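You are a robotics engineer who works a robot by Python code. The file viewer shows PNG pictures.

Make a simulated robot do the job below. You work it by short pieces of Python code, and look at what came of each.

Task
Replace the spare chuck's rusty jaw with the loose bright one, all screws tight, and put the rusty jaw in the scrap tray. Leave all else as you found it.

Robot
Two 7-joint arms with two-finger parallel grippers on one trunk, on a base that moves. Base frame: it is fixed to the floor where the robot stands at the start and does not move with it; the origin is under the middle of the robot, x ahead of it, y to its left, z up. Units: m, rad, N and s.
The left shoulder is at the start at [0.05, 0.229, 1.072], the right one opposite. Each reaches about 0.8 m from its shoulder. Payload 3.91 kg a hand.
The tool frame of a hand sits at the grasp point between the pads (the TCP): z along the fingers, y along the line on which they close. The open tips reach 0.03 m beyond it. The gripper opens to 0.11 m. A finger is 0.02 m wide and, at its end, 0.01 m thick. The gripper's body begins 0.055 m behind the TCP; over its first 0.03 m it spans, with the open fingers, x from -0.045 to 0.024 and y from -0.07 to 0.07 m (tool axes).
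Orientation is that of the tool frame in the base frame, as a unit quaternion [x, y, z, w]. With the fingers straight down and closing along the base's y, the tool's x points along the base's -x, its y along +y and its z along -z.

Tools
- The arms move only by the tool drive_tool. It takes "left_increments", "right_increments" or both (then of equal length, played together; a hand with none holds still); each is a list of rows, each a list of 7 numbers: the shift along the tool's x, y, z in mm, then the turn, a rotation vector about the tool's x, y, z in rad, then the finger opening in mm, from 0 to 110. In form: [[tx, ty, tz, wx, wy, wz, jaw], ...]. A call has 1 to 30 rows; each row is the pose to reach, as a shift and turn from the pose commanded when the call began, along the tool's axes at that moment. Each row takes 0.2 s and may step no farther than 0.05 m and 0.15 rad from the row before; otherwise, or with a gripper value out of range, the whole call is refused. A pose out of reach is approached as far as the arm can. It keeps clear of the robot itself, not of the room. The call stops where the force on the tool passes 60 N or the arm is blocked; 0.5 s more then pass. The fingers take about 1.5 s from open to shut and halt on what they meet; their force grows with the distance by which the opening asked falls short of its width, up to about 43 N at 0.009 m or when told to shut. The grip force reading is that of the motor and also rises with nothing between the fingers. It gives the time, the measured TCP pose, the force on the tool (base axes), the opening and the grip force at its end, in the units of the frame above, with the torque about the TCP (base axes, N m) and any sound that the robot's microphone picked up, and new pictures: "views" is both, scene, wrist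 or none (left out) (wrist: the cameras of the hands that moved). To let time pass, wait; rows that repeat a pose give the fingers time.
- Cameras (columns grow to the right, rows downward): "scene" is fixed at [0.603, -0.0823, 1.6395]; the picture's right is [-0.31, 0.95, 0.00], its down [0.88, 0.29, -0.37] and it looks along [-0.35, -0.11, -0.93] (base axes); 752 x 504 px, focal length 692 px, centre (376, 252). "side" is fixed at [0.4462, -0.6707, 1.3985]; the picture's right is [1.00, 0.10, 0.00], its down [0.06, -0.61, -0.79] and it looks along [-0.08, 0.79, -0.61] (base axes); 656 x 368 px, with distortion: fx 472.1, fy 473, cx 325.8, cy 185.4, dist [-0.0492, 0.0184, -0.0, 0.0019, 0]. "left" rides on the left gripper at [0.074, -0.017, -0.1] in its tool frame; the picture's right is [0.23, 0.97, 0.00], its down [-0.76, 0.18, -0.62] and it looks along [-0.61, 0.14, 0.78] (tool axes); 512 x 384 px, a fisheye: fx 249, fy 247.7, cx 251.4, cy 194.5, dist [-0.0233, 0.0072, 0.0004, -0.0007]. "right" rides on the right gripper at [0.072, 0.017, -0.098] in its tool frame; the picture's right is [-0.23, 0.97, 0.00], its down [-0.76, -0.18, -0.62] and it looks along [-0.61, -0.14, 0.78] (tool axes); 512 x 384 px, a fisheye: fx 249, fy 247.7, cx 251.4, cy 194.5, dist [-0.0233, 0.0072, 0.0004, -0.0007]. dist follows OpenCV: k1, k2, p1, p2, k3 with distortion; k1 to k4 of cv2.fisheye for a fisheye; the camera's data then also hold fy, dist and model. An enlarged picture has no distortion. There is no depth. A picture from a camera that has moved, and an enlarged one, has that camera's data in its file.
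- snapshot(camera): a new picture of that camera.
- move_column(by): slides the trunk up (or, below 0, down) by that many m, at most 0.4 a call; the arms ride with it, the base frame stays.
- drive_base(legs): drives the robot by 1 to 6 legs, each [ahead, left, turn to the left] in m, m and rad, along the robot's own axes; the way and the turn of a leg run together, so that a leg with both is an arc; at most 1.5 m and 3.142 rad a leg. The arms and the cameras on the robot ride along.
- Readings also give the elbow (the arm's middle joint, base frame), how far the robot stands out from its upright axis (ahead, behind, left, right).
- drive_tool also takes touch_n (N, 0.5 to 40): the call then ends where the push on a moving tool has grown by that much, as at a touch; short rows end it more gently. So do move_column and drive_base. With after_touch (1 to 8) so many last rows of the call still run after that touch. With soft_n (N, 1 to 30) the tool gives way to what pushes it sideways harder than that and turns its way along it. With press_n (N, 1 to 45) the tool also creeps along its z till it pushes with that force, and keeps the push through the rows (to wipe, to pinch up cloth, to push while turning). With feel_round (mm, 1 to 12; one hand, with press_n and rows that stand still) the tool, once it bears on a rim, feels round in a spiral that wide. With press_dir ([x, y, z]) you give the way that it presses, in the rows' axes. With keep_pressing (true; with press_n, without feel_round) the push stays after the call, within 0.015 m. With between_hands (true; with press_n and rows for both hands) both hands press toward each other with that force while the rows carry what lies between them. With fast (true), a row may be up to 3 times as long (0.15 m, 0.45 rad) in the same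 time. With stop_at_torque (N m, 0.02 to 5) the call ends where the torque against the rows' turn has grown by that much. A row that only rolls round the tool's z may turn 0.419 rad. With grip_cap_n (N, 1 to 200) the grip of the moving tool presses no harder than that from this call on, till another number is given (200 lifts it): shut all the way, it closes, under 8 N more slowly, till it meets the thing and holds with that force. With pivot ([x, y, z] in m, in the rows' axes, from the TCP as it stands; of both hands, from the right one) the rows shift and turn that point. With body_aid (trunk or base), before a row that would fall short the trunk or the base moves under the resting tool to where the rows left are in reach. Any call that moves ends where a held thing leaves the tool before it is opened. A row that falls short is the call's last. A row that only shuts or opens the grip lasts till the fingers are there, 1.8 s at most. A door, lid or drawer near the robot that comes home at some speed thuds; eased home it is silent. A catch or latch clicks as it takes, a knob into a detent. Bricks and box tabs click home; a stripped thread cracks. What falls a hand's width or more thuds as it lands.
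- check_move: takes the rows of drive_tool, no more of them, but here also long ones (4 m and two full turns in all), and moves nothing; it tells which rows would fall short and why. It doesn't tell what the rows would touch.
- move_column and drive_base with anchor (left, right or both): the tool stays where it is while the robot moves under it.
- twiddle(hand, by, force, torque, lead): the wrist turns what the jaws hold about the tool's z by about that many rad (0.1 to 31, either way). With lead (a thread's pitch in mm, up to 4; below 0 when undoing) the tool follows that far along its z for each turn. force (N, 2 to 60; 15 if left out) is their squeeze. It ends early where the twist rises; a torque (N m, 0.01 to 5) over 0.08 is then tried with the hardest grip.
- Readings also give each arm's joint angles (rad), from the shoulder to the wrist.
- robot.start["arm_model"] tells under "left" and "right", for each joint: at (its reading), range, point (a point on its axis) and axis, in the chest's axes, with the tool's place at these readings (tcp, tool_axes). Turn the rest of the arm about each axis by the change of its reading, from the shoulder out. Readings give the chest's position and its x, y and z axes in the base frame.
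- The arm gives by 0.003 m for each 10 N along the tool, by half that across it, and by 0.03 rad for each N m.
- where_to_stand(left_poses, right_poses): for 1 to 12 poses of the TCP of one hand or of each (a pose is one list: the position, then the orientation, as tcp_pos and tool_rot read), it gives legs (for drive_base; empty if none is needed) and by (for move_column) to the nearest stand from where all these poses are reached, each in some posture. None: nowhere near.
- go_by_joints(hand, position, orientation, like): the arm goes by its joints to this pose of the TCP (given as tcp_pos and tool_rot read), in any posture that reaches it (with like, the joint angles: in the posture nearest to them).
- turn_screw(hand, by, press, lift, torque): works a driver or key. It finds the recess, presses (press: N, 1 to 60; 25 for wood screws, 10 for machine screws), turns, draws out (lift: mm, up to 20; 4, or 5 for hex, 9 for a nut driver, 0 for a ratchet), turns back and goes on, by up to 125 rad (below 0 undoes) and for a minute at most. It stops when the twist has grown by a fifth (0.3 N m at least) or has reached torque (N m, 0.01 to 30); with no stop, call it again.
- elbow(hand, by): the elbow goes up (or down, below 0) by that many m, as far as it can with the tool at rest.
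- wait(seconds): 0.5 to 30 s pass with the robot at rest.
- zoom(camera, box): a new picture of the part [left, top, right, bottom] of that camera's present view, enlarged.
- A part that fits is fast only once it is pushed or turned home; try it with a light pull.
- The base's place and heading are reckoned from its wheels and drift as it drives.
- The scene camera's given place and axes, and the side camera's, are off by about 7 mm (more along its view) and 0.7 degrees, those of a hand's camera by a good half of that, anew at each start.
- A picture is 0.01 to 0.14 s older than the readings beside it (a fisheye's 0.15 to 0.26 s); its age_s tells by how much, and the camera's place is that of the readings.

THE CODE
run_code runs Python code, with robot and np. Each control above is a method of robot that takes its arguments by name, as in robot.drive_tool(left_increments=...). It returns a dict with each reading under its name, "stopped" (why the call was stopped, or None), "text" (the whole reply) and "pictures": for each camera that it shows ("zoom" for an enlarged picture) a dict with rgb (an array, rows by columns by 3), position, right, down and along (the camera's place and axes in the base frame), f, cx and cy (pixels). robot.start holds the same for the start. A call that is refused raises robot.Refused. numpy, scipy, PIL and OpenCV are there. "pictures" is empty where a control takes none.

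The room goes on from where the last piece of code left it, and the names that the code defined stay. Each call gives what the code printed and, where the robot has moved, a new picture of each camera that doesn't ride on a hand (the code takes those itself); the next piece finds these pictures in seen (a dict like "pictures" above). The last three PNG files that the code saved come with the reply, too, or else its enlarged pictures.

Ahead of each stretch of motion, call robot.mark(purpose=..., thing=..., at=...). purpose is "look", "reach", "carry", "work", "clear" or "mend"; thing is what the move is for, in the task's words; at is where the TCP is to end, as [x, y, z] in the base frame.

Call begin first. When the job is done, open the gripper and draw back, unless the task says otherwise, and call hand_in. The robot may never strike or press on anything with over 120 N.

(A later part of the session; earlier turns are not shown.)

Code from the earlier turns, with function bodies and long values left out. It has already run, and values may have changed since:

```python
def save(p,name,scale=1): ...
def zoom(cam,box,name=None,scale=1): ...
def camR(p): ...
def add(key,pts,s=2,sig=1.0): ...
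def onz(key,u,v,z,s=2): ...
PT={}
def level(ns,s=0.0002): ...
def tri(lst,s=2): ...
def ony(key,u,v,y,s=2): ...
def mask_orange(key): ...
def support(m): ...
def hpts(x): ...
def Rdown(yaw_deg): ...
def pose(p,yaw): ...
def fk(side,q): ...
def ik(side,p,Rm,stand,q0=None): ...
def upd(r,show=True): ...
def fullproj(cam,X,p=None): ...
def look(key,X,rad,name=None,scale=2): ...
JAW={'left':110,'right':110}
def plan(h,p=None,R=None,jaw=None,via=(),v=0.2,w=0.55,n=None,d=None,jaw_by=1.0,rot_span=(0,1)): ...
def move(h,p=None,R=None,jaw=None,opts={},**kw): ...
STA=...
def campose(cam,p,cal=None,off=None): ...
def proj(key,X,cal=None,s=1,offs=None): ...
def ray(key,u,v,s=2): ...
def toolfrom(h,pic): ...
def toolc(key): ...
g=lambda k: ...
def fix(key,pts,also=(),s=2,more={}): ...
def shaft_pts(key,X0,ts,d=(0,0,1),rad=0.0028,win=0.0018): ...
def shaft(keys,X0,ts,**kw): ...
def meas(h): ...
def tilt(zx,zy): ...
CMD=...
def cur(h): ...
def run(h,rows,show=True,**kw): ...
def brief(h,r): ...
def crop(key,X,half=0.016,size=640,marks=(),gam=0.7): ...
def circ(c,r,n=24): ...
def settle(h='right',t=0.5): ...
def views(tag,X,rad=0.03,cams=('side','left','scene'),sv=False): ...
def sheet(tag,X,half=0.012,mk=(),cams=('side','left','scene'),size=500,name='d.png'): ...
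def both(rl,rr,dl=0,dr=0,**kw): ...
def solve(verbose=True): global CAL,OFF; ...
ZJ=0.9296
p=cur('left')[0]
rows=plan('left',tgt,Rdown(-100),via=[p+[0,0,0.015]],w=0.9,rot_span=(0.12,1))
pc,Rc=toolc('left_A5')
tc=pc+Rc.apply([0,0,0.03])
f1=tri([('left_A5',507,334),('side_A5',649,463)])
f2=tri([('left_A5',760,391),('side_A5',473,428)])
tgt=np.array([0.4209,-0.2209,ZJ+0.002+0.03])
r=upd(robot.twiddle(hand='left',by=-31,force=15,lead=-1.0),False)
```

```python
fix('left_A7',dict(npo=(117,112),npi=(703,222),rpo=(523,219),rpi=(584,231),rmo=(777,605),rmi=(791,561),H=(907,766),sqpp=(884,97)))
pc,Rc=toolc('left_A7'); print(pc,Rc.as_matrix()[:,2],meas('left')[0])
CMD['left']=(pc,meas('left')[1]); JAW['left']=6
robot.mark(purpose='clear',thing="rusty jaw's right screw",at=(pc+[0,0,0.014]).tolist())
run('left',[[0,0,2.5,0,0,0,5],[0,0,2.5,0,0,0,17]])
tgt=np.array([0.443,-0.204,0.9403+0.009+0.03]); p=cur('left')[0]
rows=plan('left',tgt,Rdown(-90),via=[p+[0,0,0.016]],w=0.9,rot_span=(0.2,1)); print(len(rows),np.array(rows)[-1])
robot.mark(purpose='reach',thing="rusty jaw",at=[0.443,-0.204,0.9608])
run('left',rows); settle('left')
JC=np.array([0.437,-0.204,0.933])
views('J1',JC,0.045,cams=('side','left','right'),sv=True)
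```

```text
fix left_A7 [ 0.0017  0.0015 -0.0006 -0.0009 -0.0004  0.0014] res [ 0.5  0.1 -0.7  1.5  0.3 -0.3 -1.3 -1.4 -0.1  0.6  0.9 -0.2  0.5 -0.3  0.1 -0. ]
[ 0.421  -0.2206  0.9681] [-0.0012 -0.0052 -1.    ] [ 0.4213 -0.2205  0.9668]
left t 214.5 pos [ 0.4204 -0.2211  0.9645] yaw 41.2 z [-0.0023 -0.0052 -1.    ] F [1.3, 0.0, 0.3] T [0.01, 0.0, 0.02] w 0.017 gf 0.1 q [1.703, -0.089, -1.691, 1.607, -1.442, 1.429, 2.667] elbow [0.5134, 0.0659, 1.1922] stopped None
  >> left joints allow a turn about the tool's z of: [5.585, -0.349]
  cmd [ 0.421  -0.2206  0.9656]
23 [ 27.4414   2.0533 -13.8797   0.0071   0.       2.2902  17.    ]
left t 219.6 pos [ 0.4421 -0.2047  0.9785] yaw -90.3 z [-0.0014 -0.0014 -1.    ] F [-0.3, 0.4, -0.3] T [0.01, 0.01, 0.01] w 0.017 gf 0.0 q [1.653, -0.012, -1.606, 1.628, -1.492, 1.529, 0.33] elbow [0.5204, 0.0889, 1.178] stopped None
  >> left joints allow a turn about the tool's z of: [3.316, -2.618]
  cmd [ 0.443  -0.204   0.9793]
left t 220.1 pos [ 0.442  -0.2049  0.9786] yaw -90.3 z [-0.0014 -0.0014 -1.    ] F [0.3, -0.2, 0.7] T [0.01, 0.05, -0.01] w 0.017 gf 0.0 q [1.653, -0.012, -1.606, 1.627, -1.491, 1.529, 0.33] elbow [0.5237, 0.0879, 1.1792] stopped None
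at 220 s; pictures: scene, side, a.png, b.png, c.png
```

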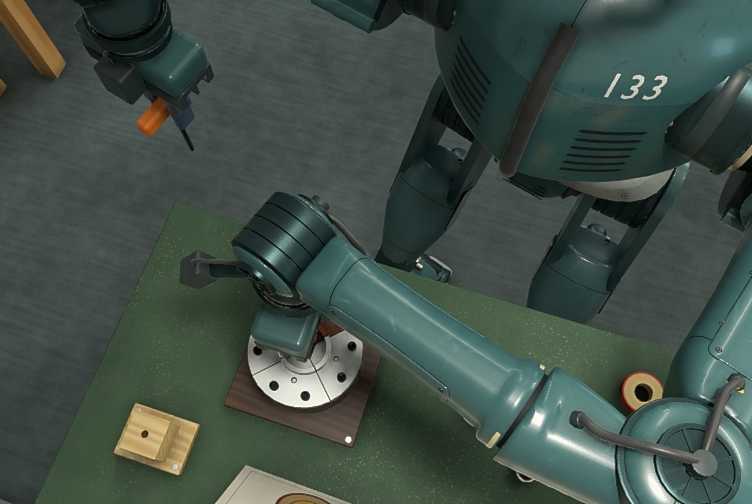

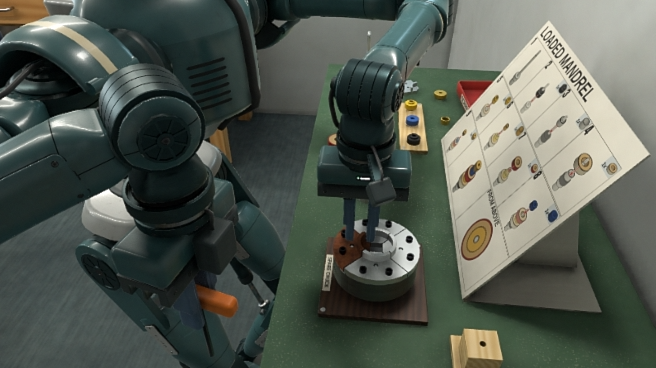

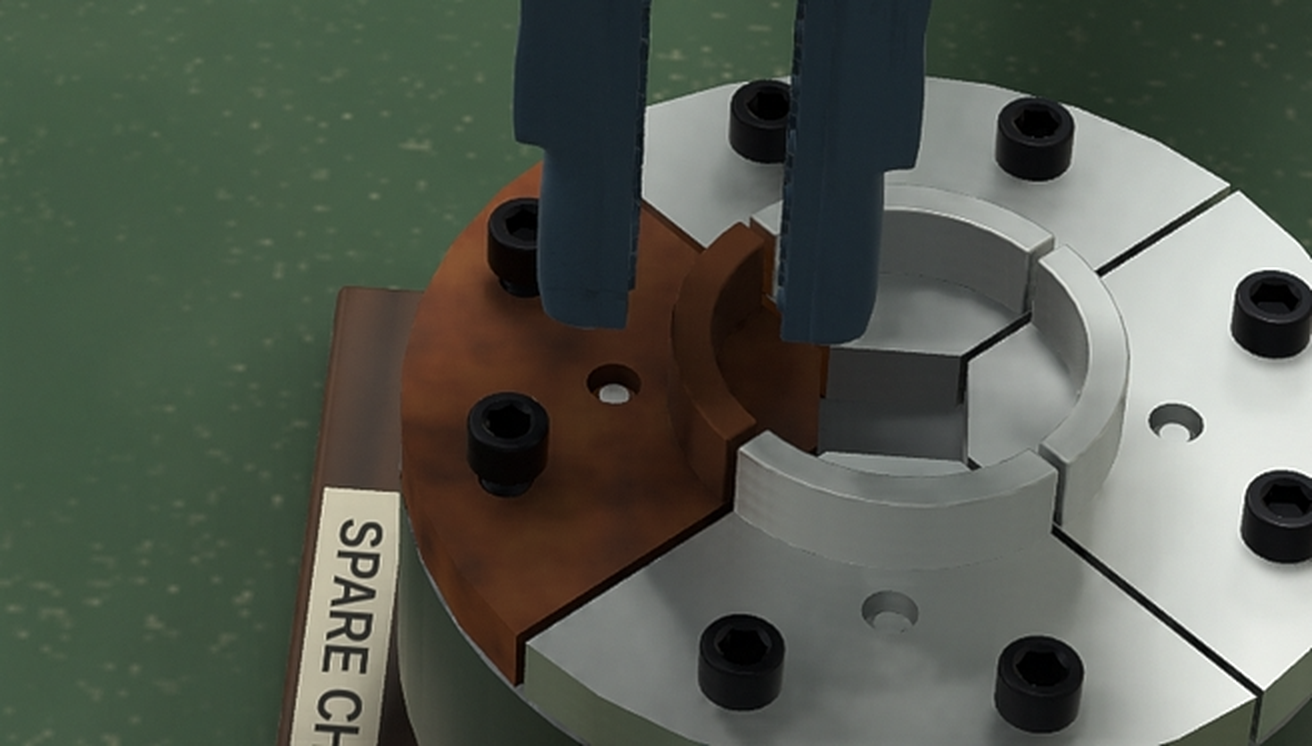

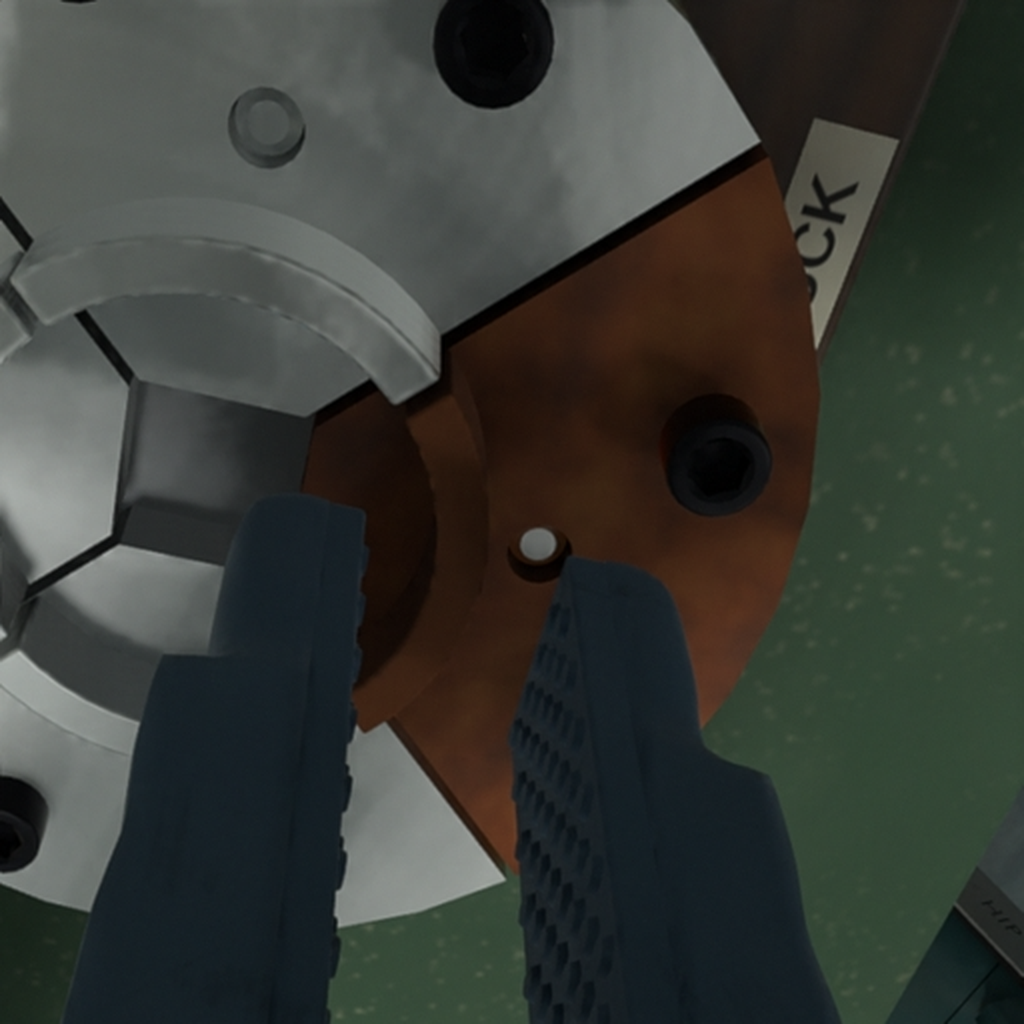

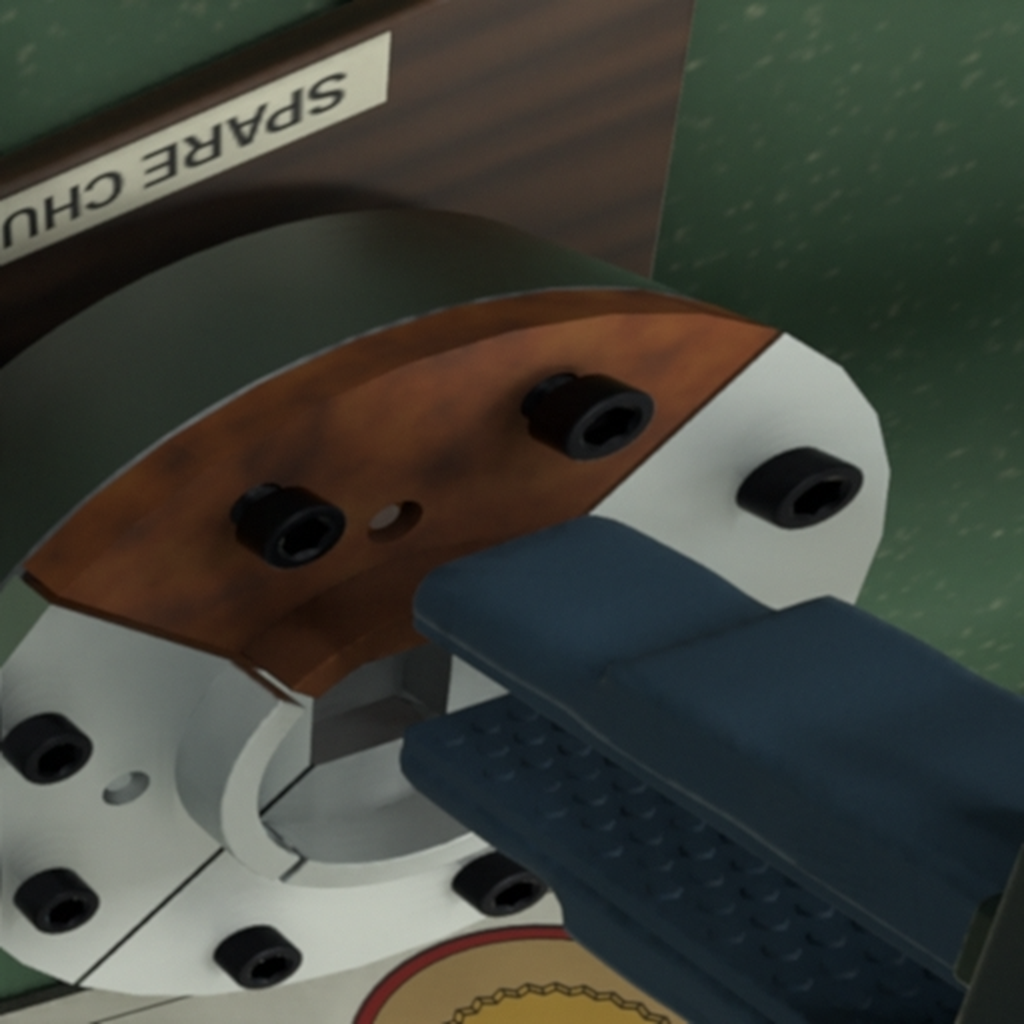

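```python
fix('left_J1',dict(nmo=(761,142),npo=(507,880),rmo=(440,376),rmi=(395,404),pmy=(266,127),H=(493,43),sqpp=(115,539)))
fix('right_J1',dict(npo=(786,333),nmo=(53,605),C=(819,496),H=(56,757),G=(66,910),pmy=(126,788),F=(268,966),gpm=(77,987)))
pc,Rc=toolc('left_J1'); tc=pc+Rc.apply([0,0,0.03])
f1=tri([('left_J1',365,511),('side_J1',781,340)]); f2=tri([('left_J1',568,556),('side_J1',626,329)]); tc2=(f1[0]+f2[0])/2-Rc.apply([0.01,0,0]); print(tc,f1,f2,tc2)
print('jaw corner top',tri([('side_J1',519,638),('right_J1',60,597)]),'bottom',tri([('side_J1',516,686),('right_J1',25,571)]))
print('pin top',tri([('left_J1',538,544),('left_A7',509,472)]),'pin hole',tri([('left_J1',540,553),('side_J1',614,384),('right_J1',395,521)]))
CMD['left']=((tc+tc2)/2+[0,0,0.03],CMD['left'][1])
tgt=np.array([0.443,-0.204,ZJ+0.0013+0.03])
move('left',tgt,jaw=14,v=0.03,opts=dict(touch_n=5))
run('left',[[0,0,0,0,0,0,0]])
settle('left')
views('J2',JC,0.045,cams=('side','left','right'),sv=True)
```

```text
fix left_J1 [ 0.0005 -0.0014  0.0009 -0.0008 -0.001   0.0018] res [-0.2 -1.5 -0.3 -0.3 -0.7  1.1 -0.3 -0.1  0.2  0.4  0.9 -0.2  0.4  0.6]
fix right_J1 [ 0.0006 -0.0009  0.0001  0.0005 -0.0014  0.0003] res [-0.   0.7 -1.6 -1.1  0.2 -0.1  0.5  0.6  0.1  0.2  0.5  0.5  0.3  0.4  0.  -1.2]
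[ 0.4433 -0.2043  0.9491] (array([ 0.4524, -0.2141,  0.9489]), array([0., 0.])) (array([ 0.4341, -0.214 ,  0.9489]), array([0.07, 0.07])) [ 0.4433 -0.204   0.9488]
jaw corner top (array([ 0.4242, -0.2456,  0.9293]), array([0.15, 0.15])) bottom (array([ 0.424 , -0.2459,  0.9214]), array([0.12, 0.12]))
pin top (array([ 0.4329, -0.204 ,  0.9276]), array([0.04, 0.04])) pin hole (array([ 0.4328, -0.2038,  0.9293]), array([0.06, 0.08, 0.03]))
left t 221.4 pos [ 0.4417 -0.2044  0.9591] yaw -90.2 z [ 0.  0. -1.] F [-0.5, 0.2, 1.2] T [0.02, 0.05, 0.0] w 0.0133 gf 0.0 q [1.625, -0.014, -1.635, 1.63, -1.52, 1.501, 0.335] elbow [0.5257, 0.084, 1.1679] stopped None
  >> left joints allow a turn about the tool's z of: [3.316, -2.618]
  cmd [ 0.443  -0.204   0.9609]
left t 221.9 pos [ 0.4421 -0.2044  0.959 ] yaw -90.2 z [ 0.  0. -1.] F [1.5, 0.5, -0.3] T [-0.01, -0.02, 0.01] w 0.0075 gf 43.2 q [1.625, -0.014, -1.635, 1.63, -1.522, 1.501, 0.335] elbow [0.5257, 0.084, 1.1679] stopped None
  >> left joints allow a turn about the tool's z of: [3.316, -2.618]
  cmd [ 0.443  -0.204   0.9609]
left t 222.4 pos [ 0.442  -0.2044  0.959 ] yaw -90.2 z [ 0.  0. -1.] F [1.7, 0.1, -0.5] T [0.0, -0.01, -0.02] w 0.0075 gf 42.6 q [1.625, -0.014, -1.635, 1.63, -1.522, 1.501, 0.335] elbow [0.5257, 0.084, 1.1679] stopped None
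at 222 s; pictures: scene, side, a.png, b.png, c.png
```

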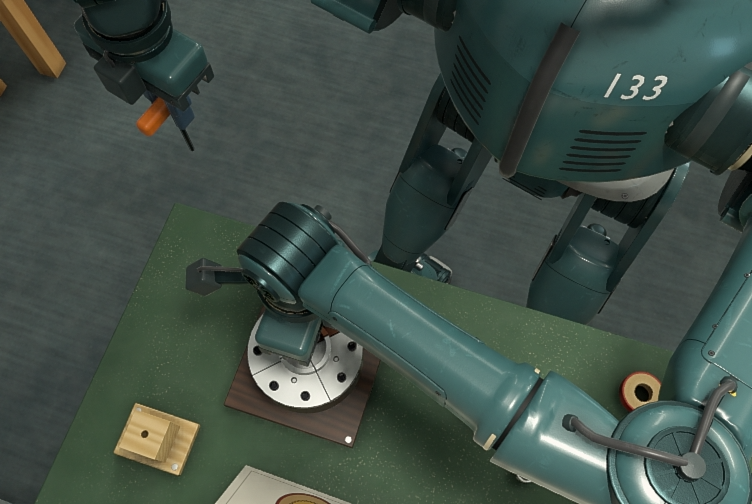

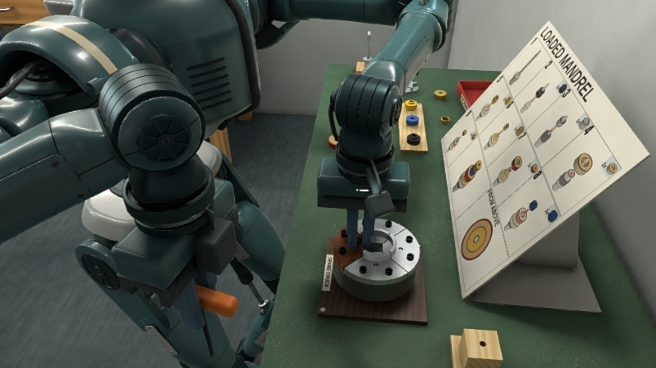

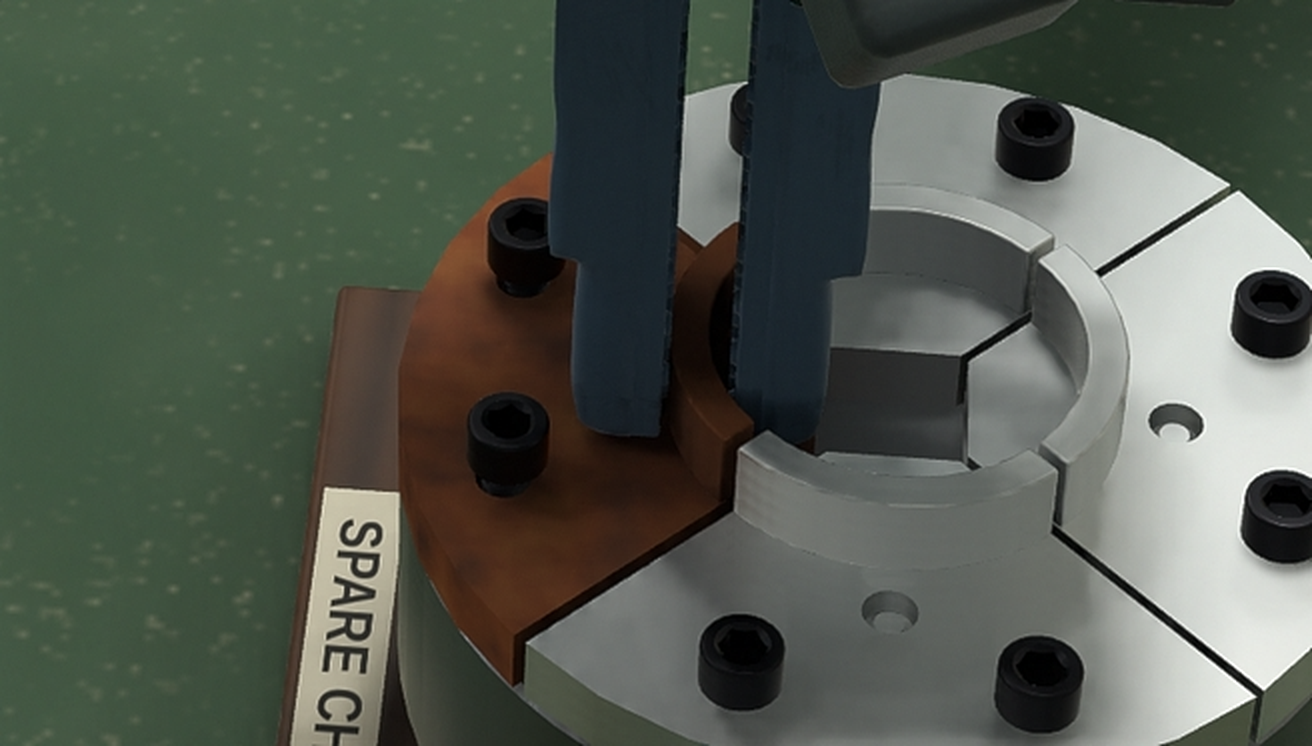

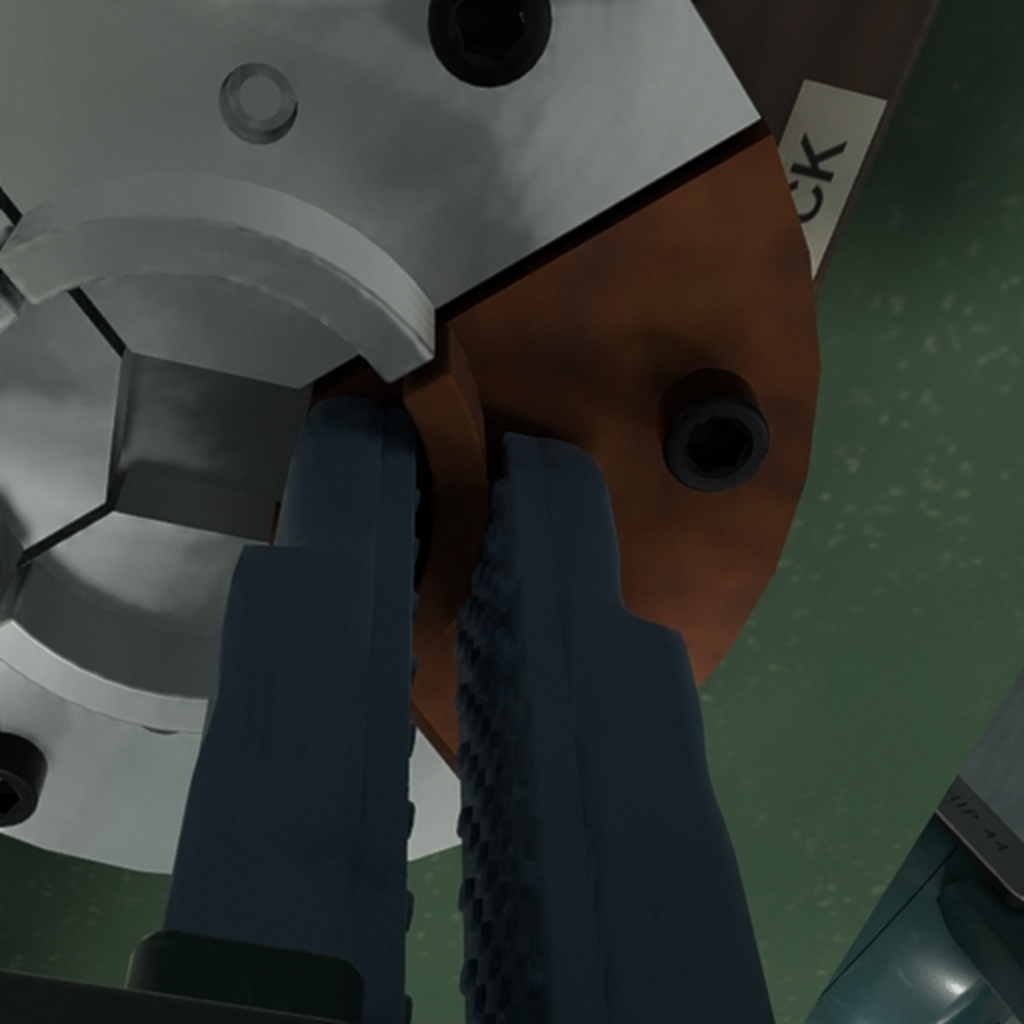

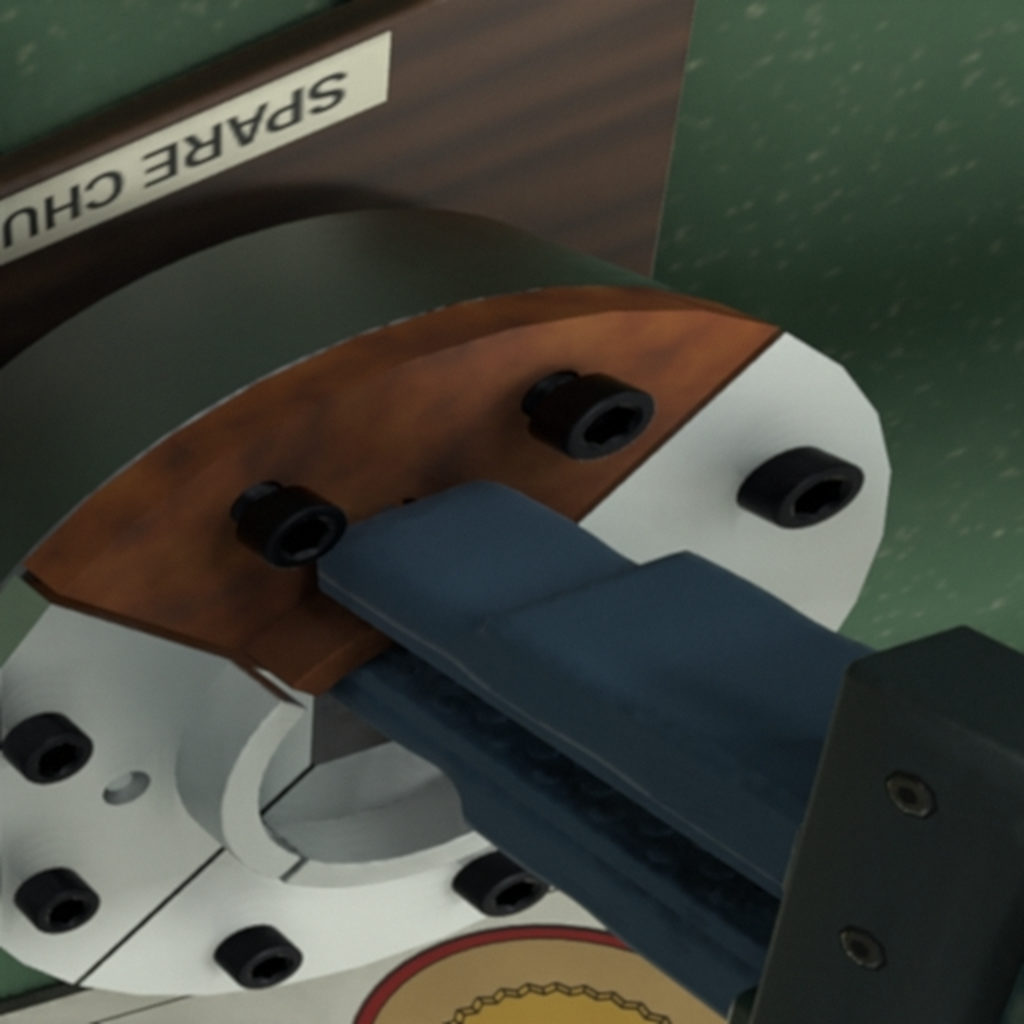

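```python
fix('left_J2',dict(nmo=(761,118),rmo=(434,356),rmi=(388,383),pmy=(258,103),H=(489,18),sqpp=(111,509)))
SEAT=toolc('left_J2'); SEAT_CMD=CMD['left']; print(SEAT[0])
robot.mark(purpose='carry',thing="rusty jaw with its two screws",at=[0.443,-0.074,0.901])
move('left',d=(0,0,0.034),v=0.025,opts=dict(touch_n=10))
STA['right_J3']='right_J1'
views('J3',JC+[0,0,0.012],0.05,cams=('side','left','right'),sv=True)
```

```text
fix left_J2 [-0.0002  0.0002  0.0015 -0.0003 -0.0006 -0.0001] res [ 0.  -1.5 -0.5  0.7  0.1 -0.2 -0.2  0.3  1.   1.  -0.6 -0.4]
[ 0.443  -0.2036  0.961 ]
left t 223.8 pos [ 0.4424 -0.2039  0.9638] yaw -90.2 z [-0.0014 -0.0014 -1.    ] F [0.2, 0.4, -2.2] T [-0.03, -0.02, 0.03] w 0.0075 gf 42.9 q [1.63, -0.014, -1.628, 1.63, -1.515, 1.506, 0.335] elbow [0.5236, 0.0842, 1.1719] stopped stopped in row 4 (left hand): the force on the tool changed by as much as was asked; the commanded pose now lies on the row's line, as far along as the tool got
  >> left joints allow a turn about the tool's z of: [3.316, -2.618] | stopped in row 4 (left hand): the force on the tool changed by as much as was asked; the commanded pose now lies on the row's line, as far along as the tool got
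  cmd [ 0.4424 -0.2039  0.9638]
at 224 s; pictures: scene, side, a.png, b.png, c.png
```

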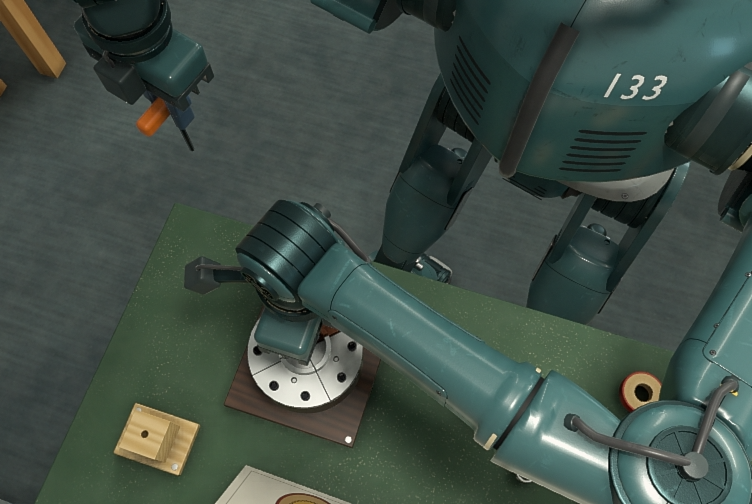

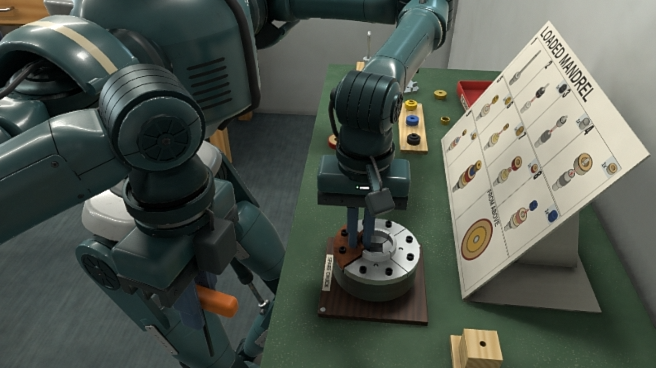

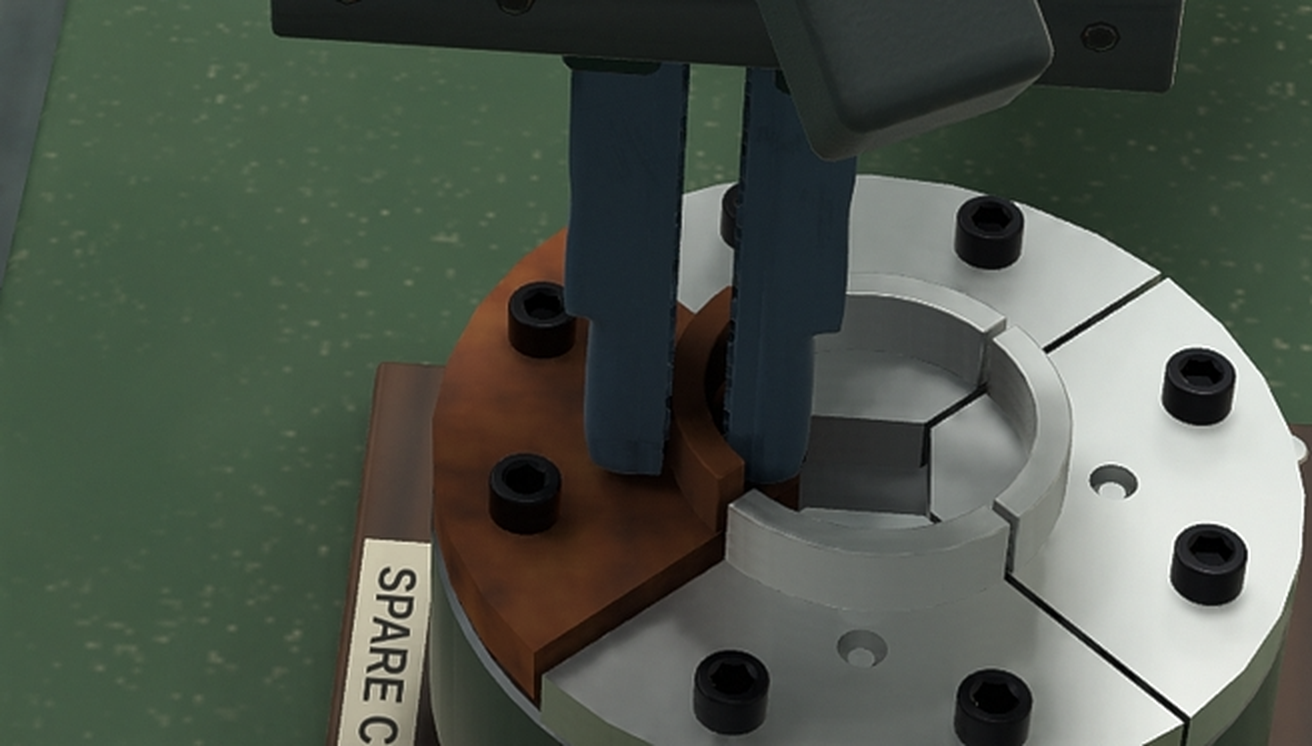

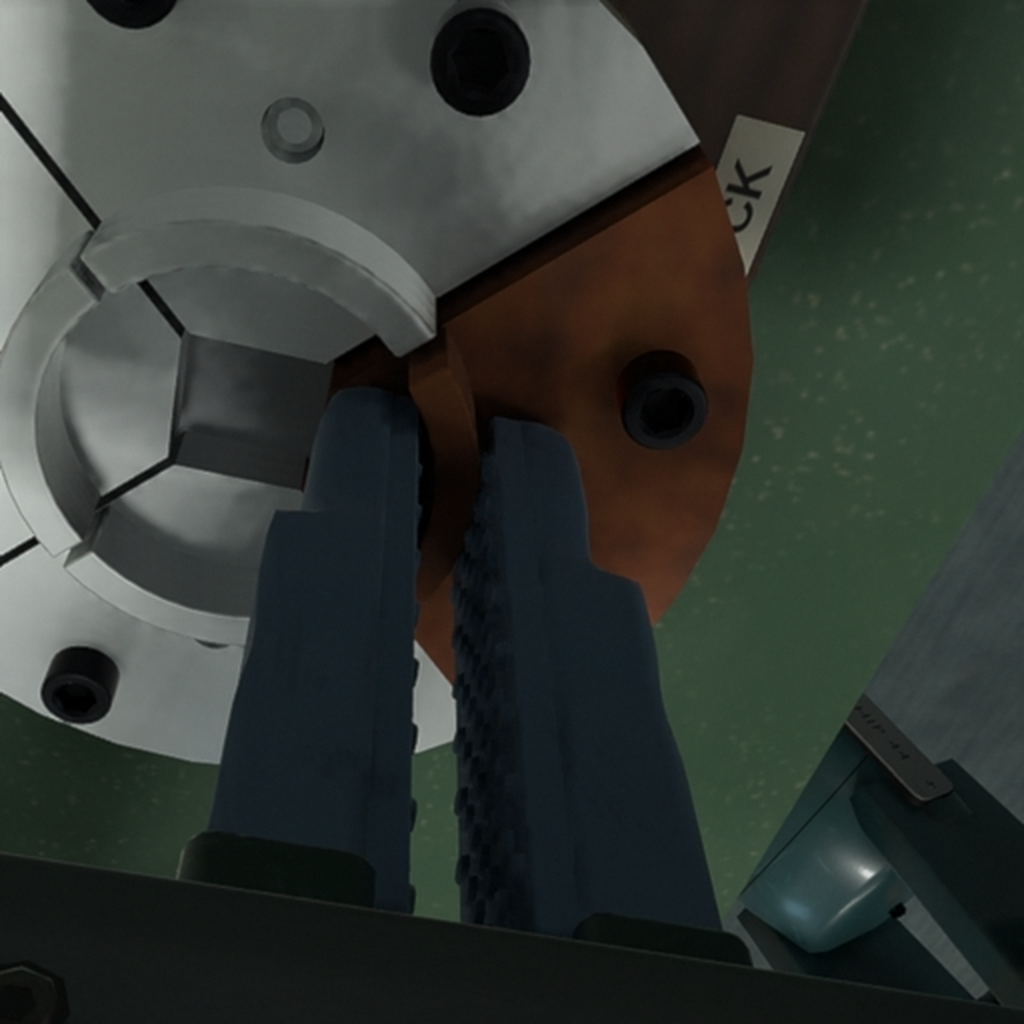

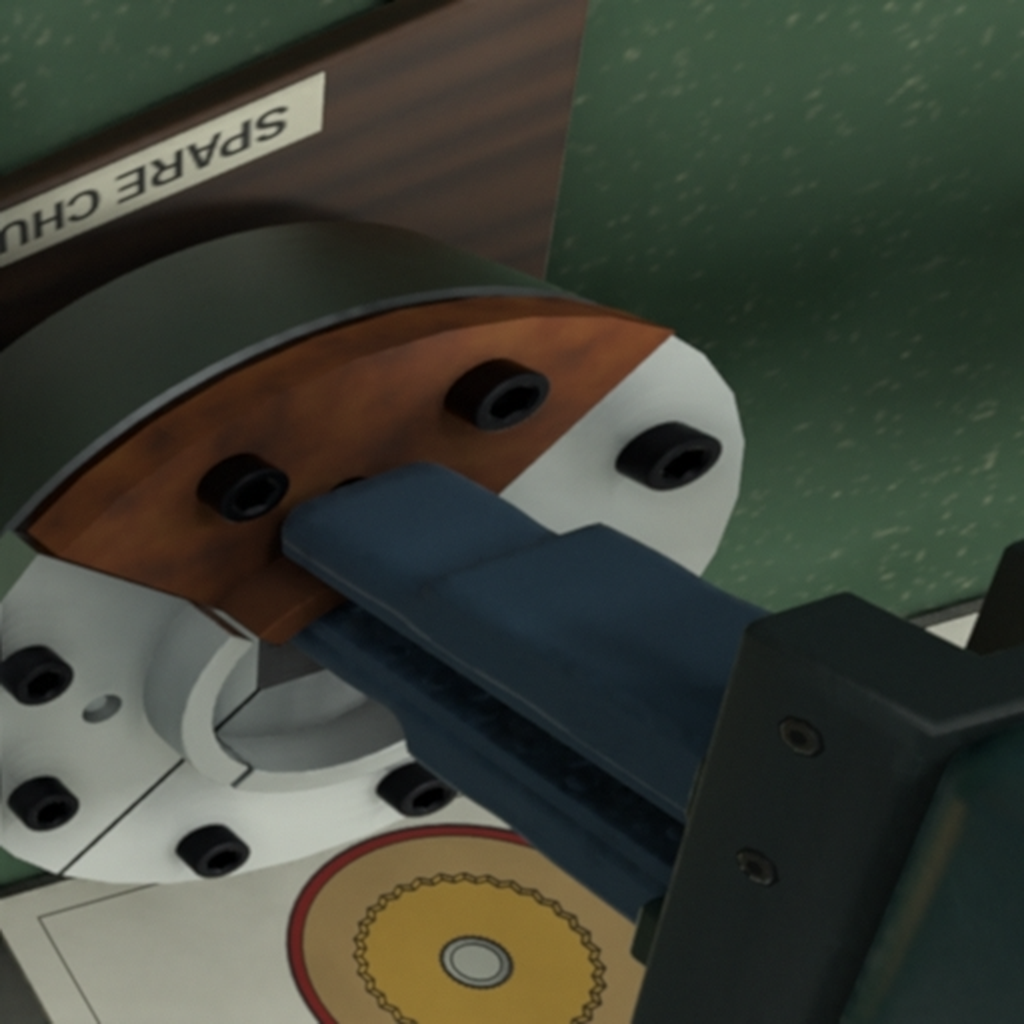

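```python
fix('left_J3',dict(nmo=(700,145),rmo=(436,335),rmi=(398,358),pmy=(293,129),H=(479,62),sqpp=(173,461),C=(77,695)))
fix('right_J3',dict(C=(686,463),H=(42,683),G=(51,812),pmy=(102,708),F=(222,858),gpm=(59,877)))
print('A before',tri([('left_J1',719,468),('side_J1',508,421),('right_J1',306,537)]),'now',tri([('left_J3',664,410),('side_J3',526,478),('right_J3',256,495)]))
print('B before',tri([('side_J2',526,224),('right_J1',610,424)]),'now',tri([('side_J3',543,305),('right_J3',513,401)]))
print('corner',tri([('side_J3',535,653),('left_J3',714,165),('right_J3',52,555)]))
```

```text
fix left_J3 [ 0.0027  0.0013 -0.0004  0.0002  0.0026  0.1136] res [ -6.2  11.2 -14.6  -0.3 -15.1  -3.4  -5.8  -9.6   1.2   0.9 -25.7 -13.7  83.5  17.7]
fix right_J3 [ 0.0013  0.0002  0.0003 -0.0005 -0.001   0.0002] res [-0.3 -0.4  0.3  0.2 -0.2 -0.1 -0.   0.8 -0.2  0.8  0.5 -1.2]
A before (array([ 0.4209, -0.2208,  0.939 ]), array([0.05, 0.09, 0.05])) now (array([ 0.4195, -0.2232,  0.9412]), array([2.07, 1.61, 1.65]))
B before (array([ 0.4208, -0.1869,  0.9388]), array([0.09, 0.09])) now (array([ 0.4209, -0.1865,  0.9389]), array([0.04, 0.04]))
corner (array([ 0.4235, -0.2473,  0.9334]), array([0.83, 1.39, 1.04]))
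at 224 s; pictures: none, as the robot has not moved
```

```python
fix('left_J3',dict(nmo=(700,145),rmo=(436,335),rmi=(398,358),pmy=(293,129),H=(479,62),sqpp=(173,461),D=(77,695)))
print('A now',tri([('left_J3',664,410),('side_J3',526,478),('right_J3',256,495)]))
print('corner',tri([('side_J3',535,653),('left_J3',714,165),('right_J3',52,555)])); print(toolc('left_J3')[0])
```

```text
fix left_J3 [-0.0003 -0.0005  0.0015  0.0008 -0.0011  0.0019] res [-0.4 -2.  -0.8  0.6  0.  -0.7  0.1  1.   1.3  0.7 -0.5 -0.3  0.1  0.8]
A now (array([ 0.4208, -0.2205,  0.9391]), array([0.19, 0.13, 0.11]))
corner (array([ 0.4237, -0.2458,  0.9326]), array([0.26, 0.29, 0.31]))
[ 0.4431 -0.2038  0.9659]
at 224 s; pictures: none, as the robot has not moved
```

```python
CMD['left']=(toolc('left_J3')[0],SEAT_CMD[1])
robot.mark(purpose='mend',thing="rusty jaw",at=SEAT[0].tolist())
run('left',[[0,0,2.4,0,0,0,0],[0,0,4.4,0,0,0,0],[0,0,4.4,0,0,0,15]])
tgt=np.array([0.4209,-0.187,0.939+0.007+0.03]); p=cur('left')[0]
robot.mark(purpose='reach',thing="rusty jaw's left screw",at=[0.4209,-0.187,0.963])
move('left',tgt,Rdown(-110),jaw=18,via=[p+[0,0,0.016]],v=0.04,rot_span=(0.35,1)); settle('left')
views('B7',PT['B']+[0.008,-0.012,0.003],0.04,cams=('side','left'),sv=True)
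```

```text
left t 224.6 pos [ 0.4418 -0.204   0.9605] yaw -90.2 z [-0.0014 -0.0014 -1.    ] F [0.0, 0.1, -0.3] T [0.01, -0.01, 0.02] w 0.0154 gf 0.1 q [1.623, -0.014, -1.635, 1.63, -1.522, 1.501, 0.333] elbow [0.5222, 0.0808, 1.1662] stopped None
  >> left joints allow a turn about the tool's z of: [3.316, -2.618]
  cmd [ 0.4431 -0.2038  0.9615]
left t 226.2 pos [ 0.4209 -0.1889  0.9749] yaw -110.2 z [ 0.0039 -0.0021 -1.    ] F [0.2, -0.1, -0.6] T [0.04, 0.01, 0.01] w 0.0183 gf 0.1 q [1.646, 0.016, -1.604, 1.745, -1.508, 1.525, 0.073] elbow [0.5245, 0.094, 1.177] stopped None
  >> left joints allow a turn about the tool's z of: [2.967, -2.967]
  cmd [ 0.4209 -0.187   0.976 ]
left t 226.7 pos [ 0.421  -0.189   0.9748] yaw -110.1 z [ 0.0023 -0.0033 -1.    ] F [-0.5, -0.3, -0.4] T [0.01, 0.03, -0.02] w 0.0183 gf 0.0 q [1.646, 0.014, -1.604, 1.744, -1.508, 1.525, 0.073] elbow [0.5274, 0.0927, 1.1786] stopped None
at 227 s; pictures: scene, side, a.png, b.png
```

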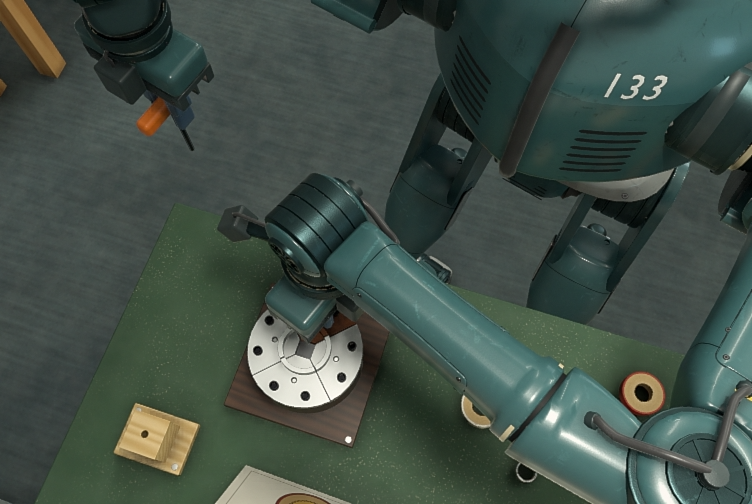

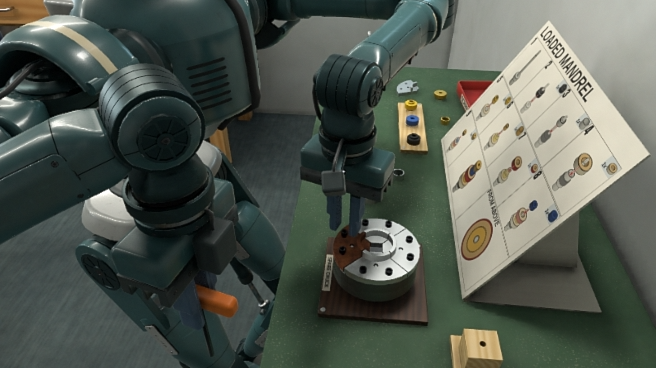

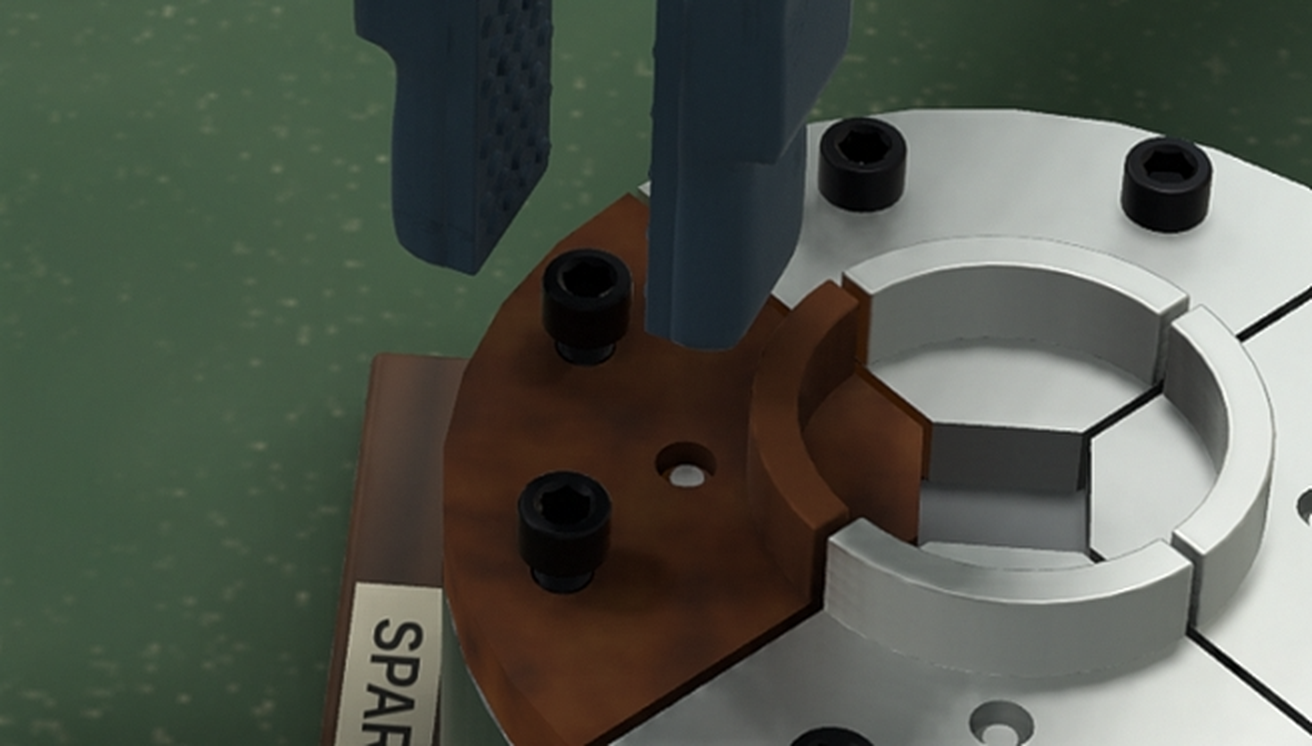

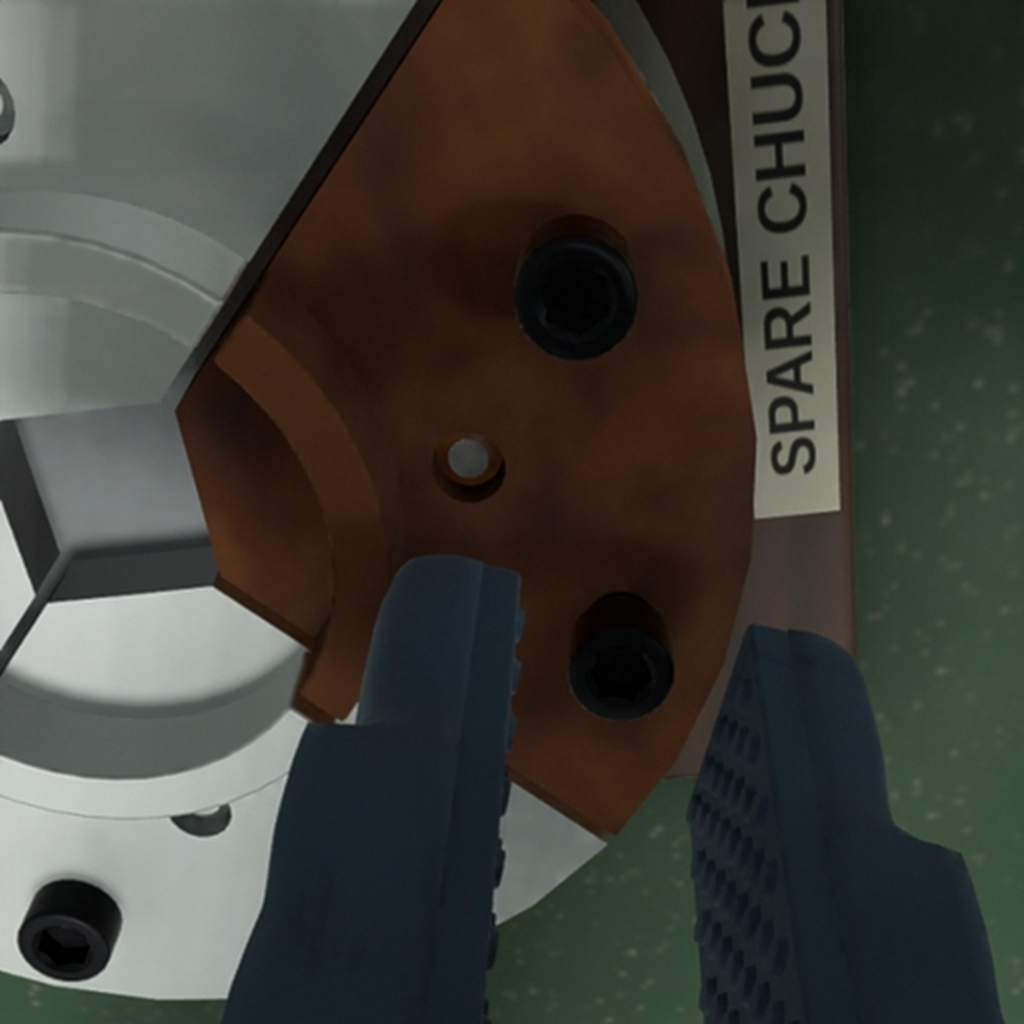

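```python
PT['A2']=np.array([0.4209,-0.2208,0.939]);PT['B2']=np.array([0.4209,-0.1869,0.9389])
fix('left_B7',dict(A2=(575,297),B2=(621,674),npo=(608,843),npi=(215,586),sqpp=(48,601),rpi=(290,708),D=(65,946)))
pc,Rc=toolc('left_B7'); tc=pc+Rc.apply([0,0,0.03])
f1=tri([('left_B7',521,573),('side_B7',645,333)]); f2=tri([('left_B7',750,624),('side_B7',475,275)]); tc2=(f1[0]+f2[0])/2-Rc.apply([0.01,0,0]); print(tc,f1,f2,tc2)
assert np.linalg.norm(tc-tc2)<0.001
CMD['left']=((tc+tc2)/2+[0,0,0.03],CMD['left'][1])
move('left',[0.4209,-0.1869,0.9325+0.03],jaw=17,v=0.03,opts=dict(touch_n=5))
robot.mark(purpose='work',thing="rusty jaw's left screw",at=[0.4209,-0.187,0.965])
r=upd(robot.twiddle(hand='left',by=-6,force=15,lead=-1.0),False); brief('left',r)
views('B8',PT['B']+[0.008,-0.012,0.003],0.04,cams=('side','left','right'),sv=True)
```

```text
fix left_B7 [-0.0009 -0.      0.0005 -0.0005 -0.0008  0.0024] res [-0.3  0.4  0.1 -0.7 -0.   0.1  0.  -0.1 -1.7 -0.2  1.1  0.2  1.   0.3]
[ 0.4218 -0.1887  0.9464] (array([ 0.4278, -0.201 ,  0.9456]), array([0.01, 0.01])) (array([ 0.4092, -0.1943,  0.9458]), array([0.07, 0.07])) [ 0.4219 -0.1883  0.9457]
left t 227.7 pos [ 0.4187 -0.1869  0.9608] yaw -110.1 z [ 0.0023 -0.0033 -1.    ] F [-0.9, 0.2, -0.1] T [-0.01, -0.01, 0.01] w 0.0183 gf 0.0 q [1.623, 0.016, -1.628, 1.756, -1.534, 1.504, 0.084] elbow [0.5238, 0.091, 1.1694] stopped None
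  >> left joints allow a turn about the tool's z of: [2.967, -2.967]
  cmd [ 0.4209 -0.1869  0.9625]
left t 233.9 pos [ 0.4195 -0.1863  0.9665] yaw 40.0 z [ 0.0014 -0.0038 -1.    ] F [0.4, 0.7, 0.4] T [0.02, 0.0, 0.02] w 0.0087 gf 26.4 q [1.669, 0.016, -1.651, 1.751, -1.489, 1.473, 2.695] elbow [0.527, 0.0969, 1.1837] stopped it has come off its thread and is still held
  >> fingers rolled: -2.618 | strokes: 2 | stopped: it has come off its thread and is still held
at 234 s; pictures: scene, side, a.png, b.png, c.png
```

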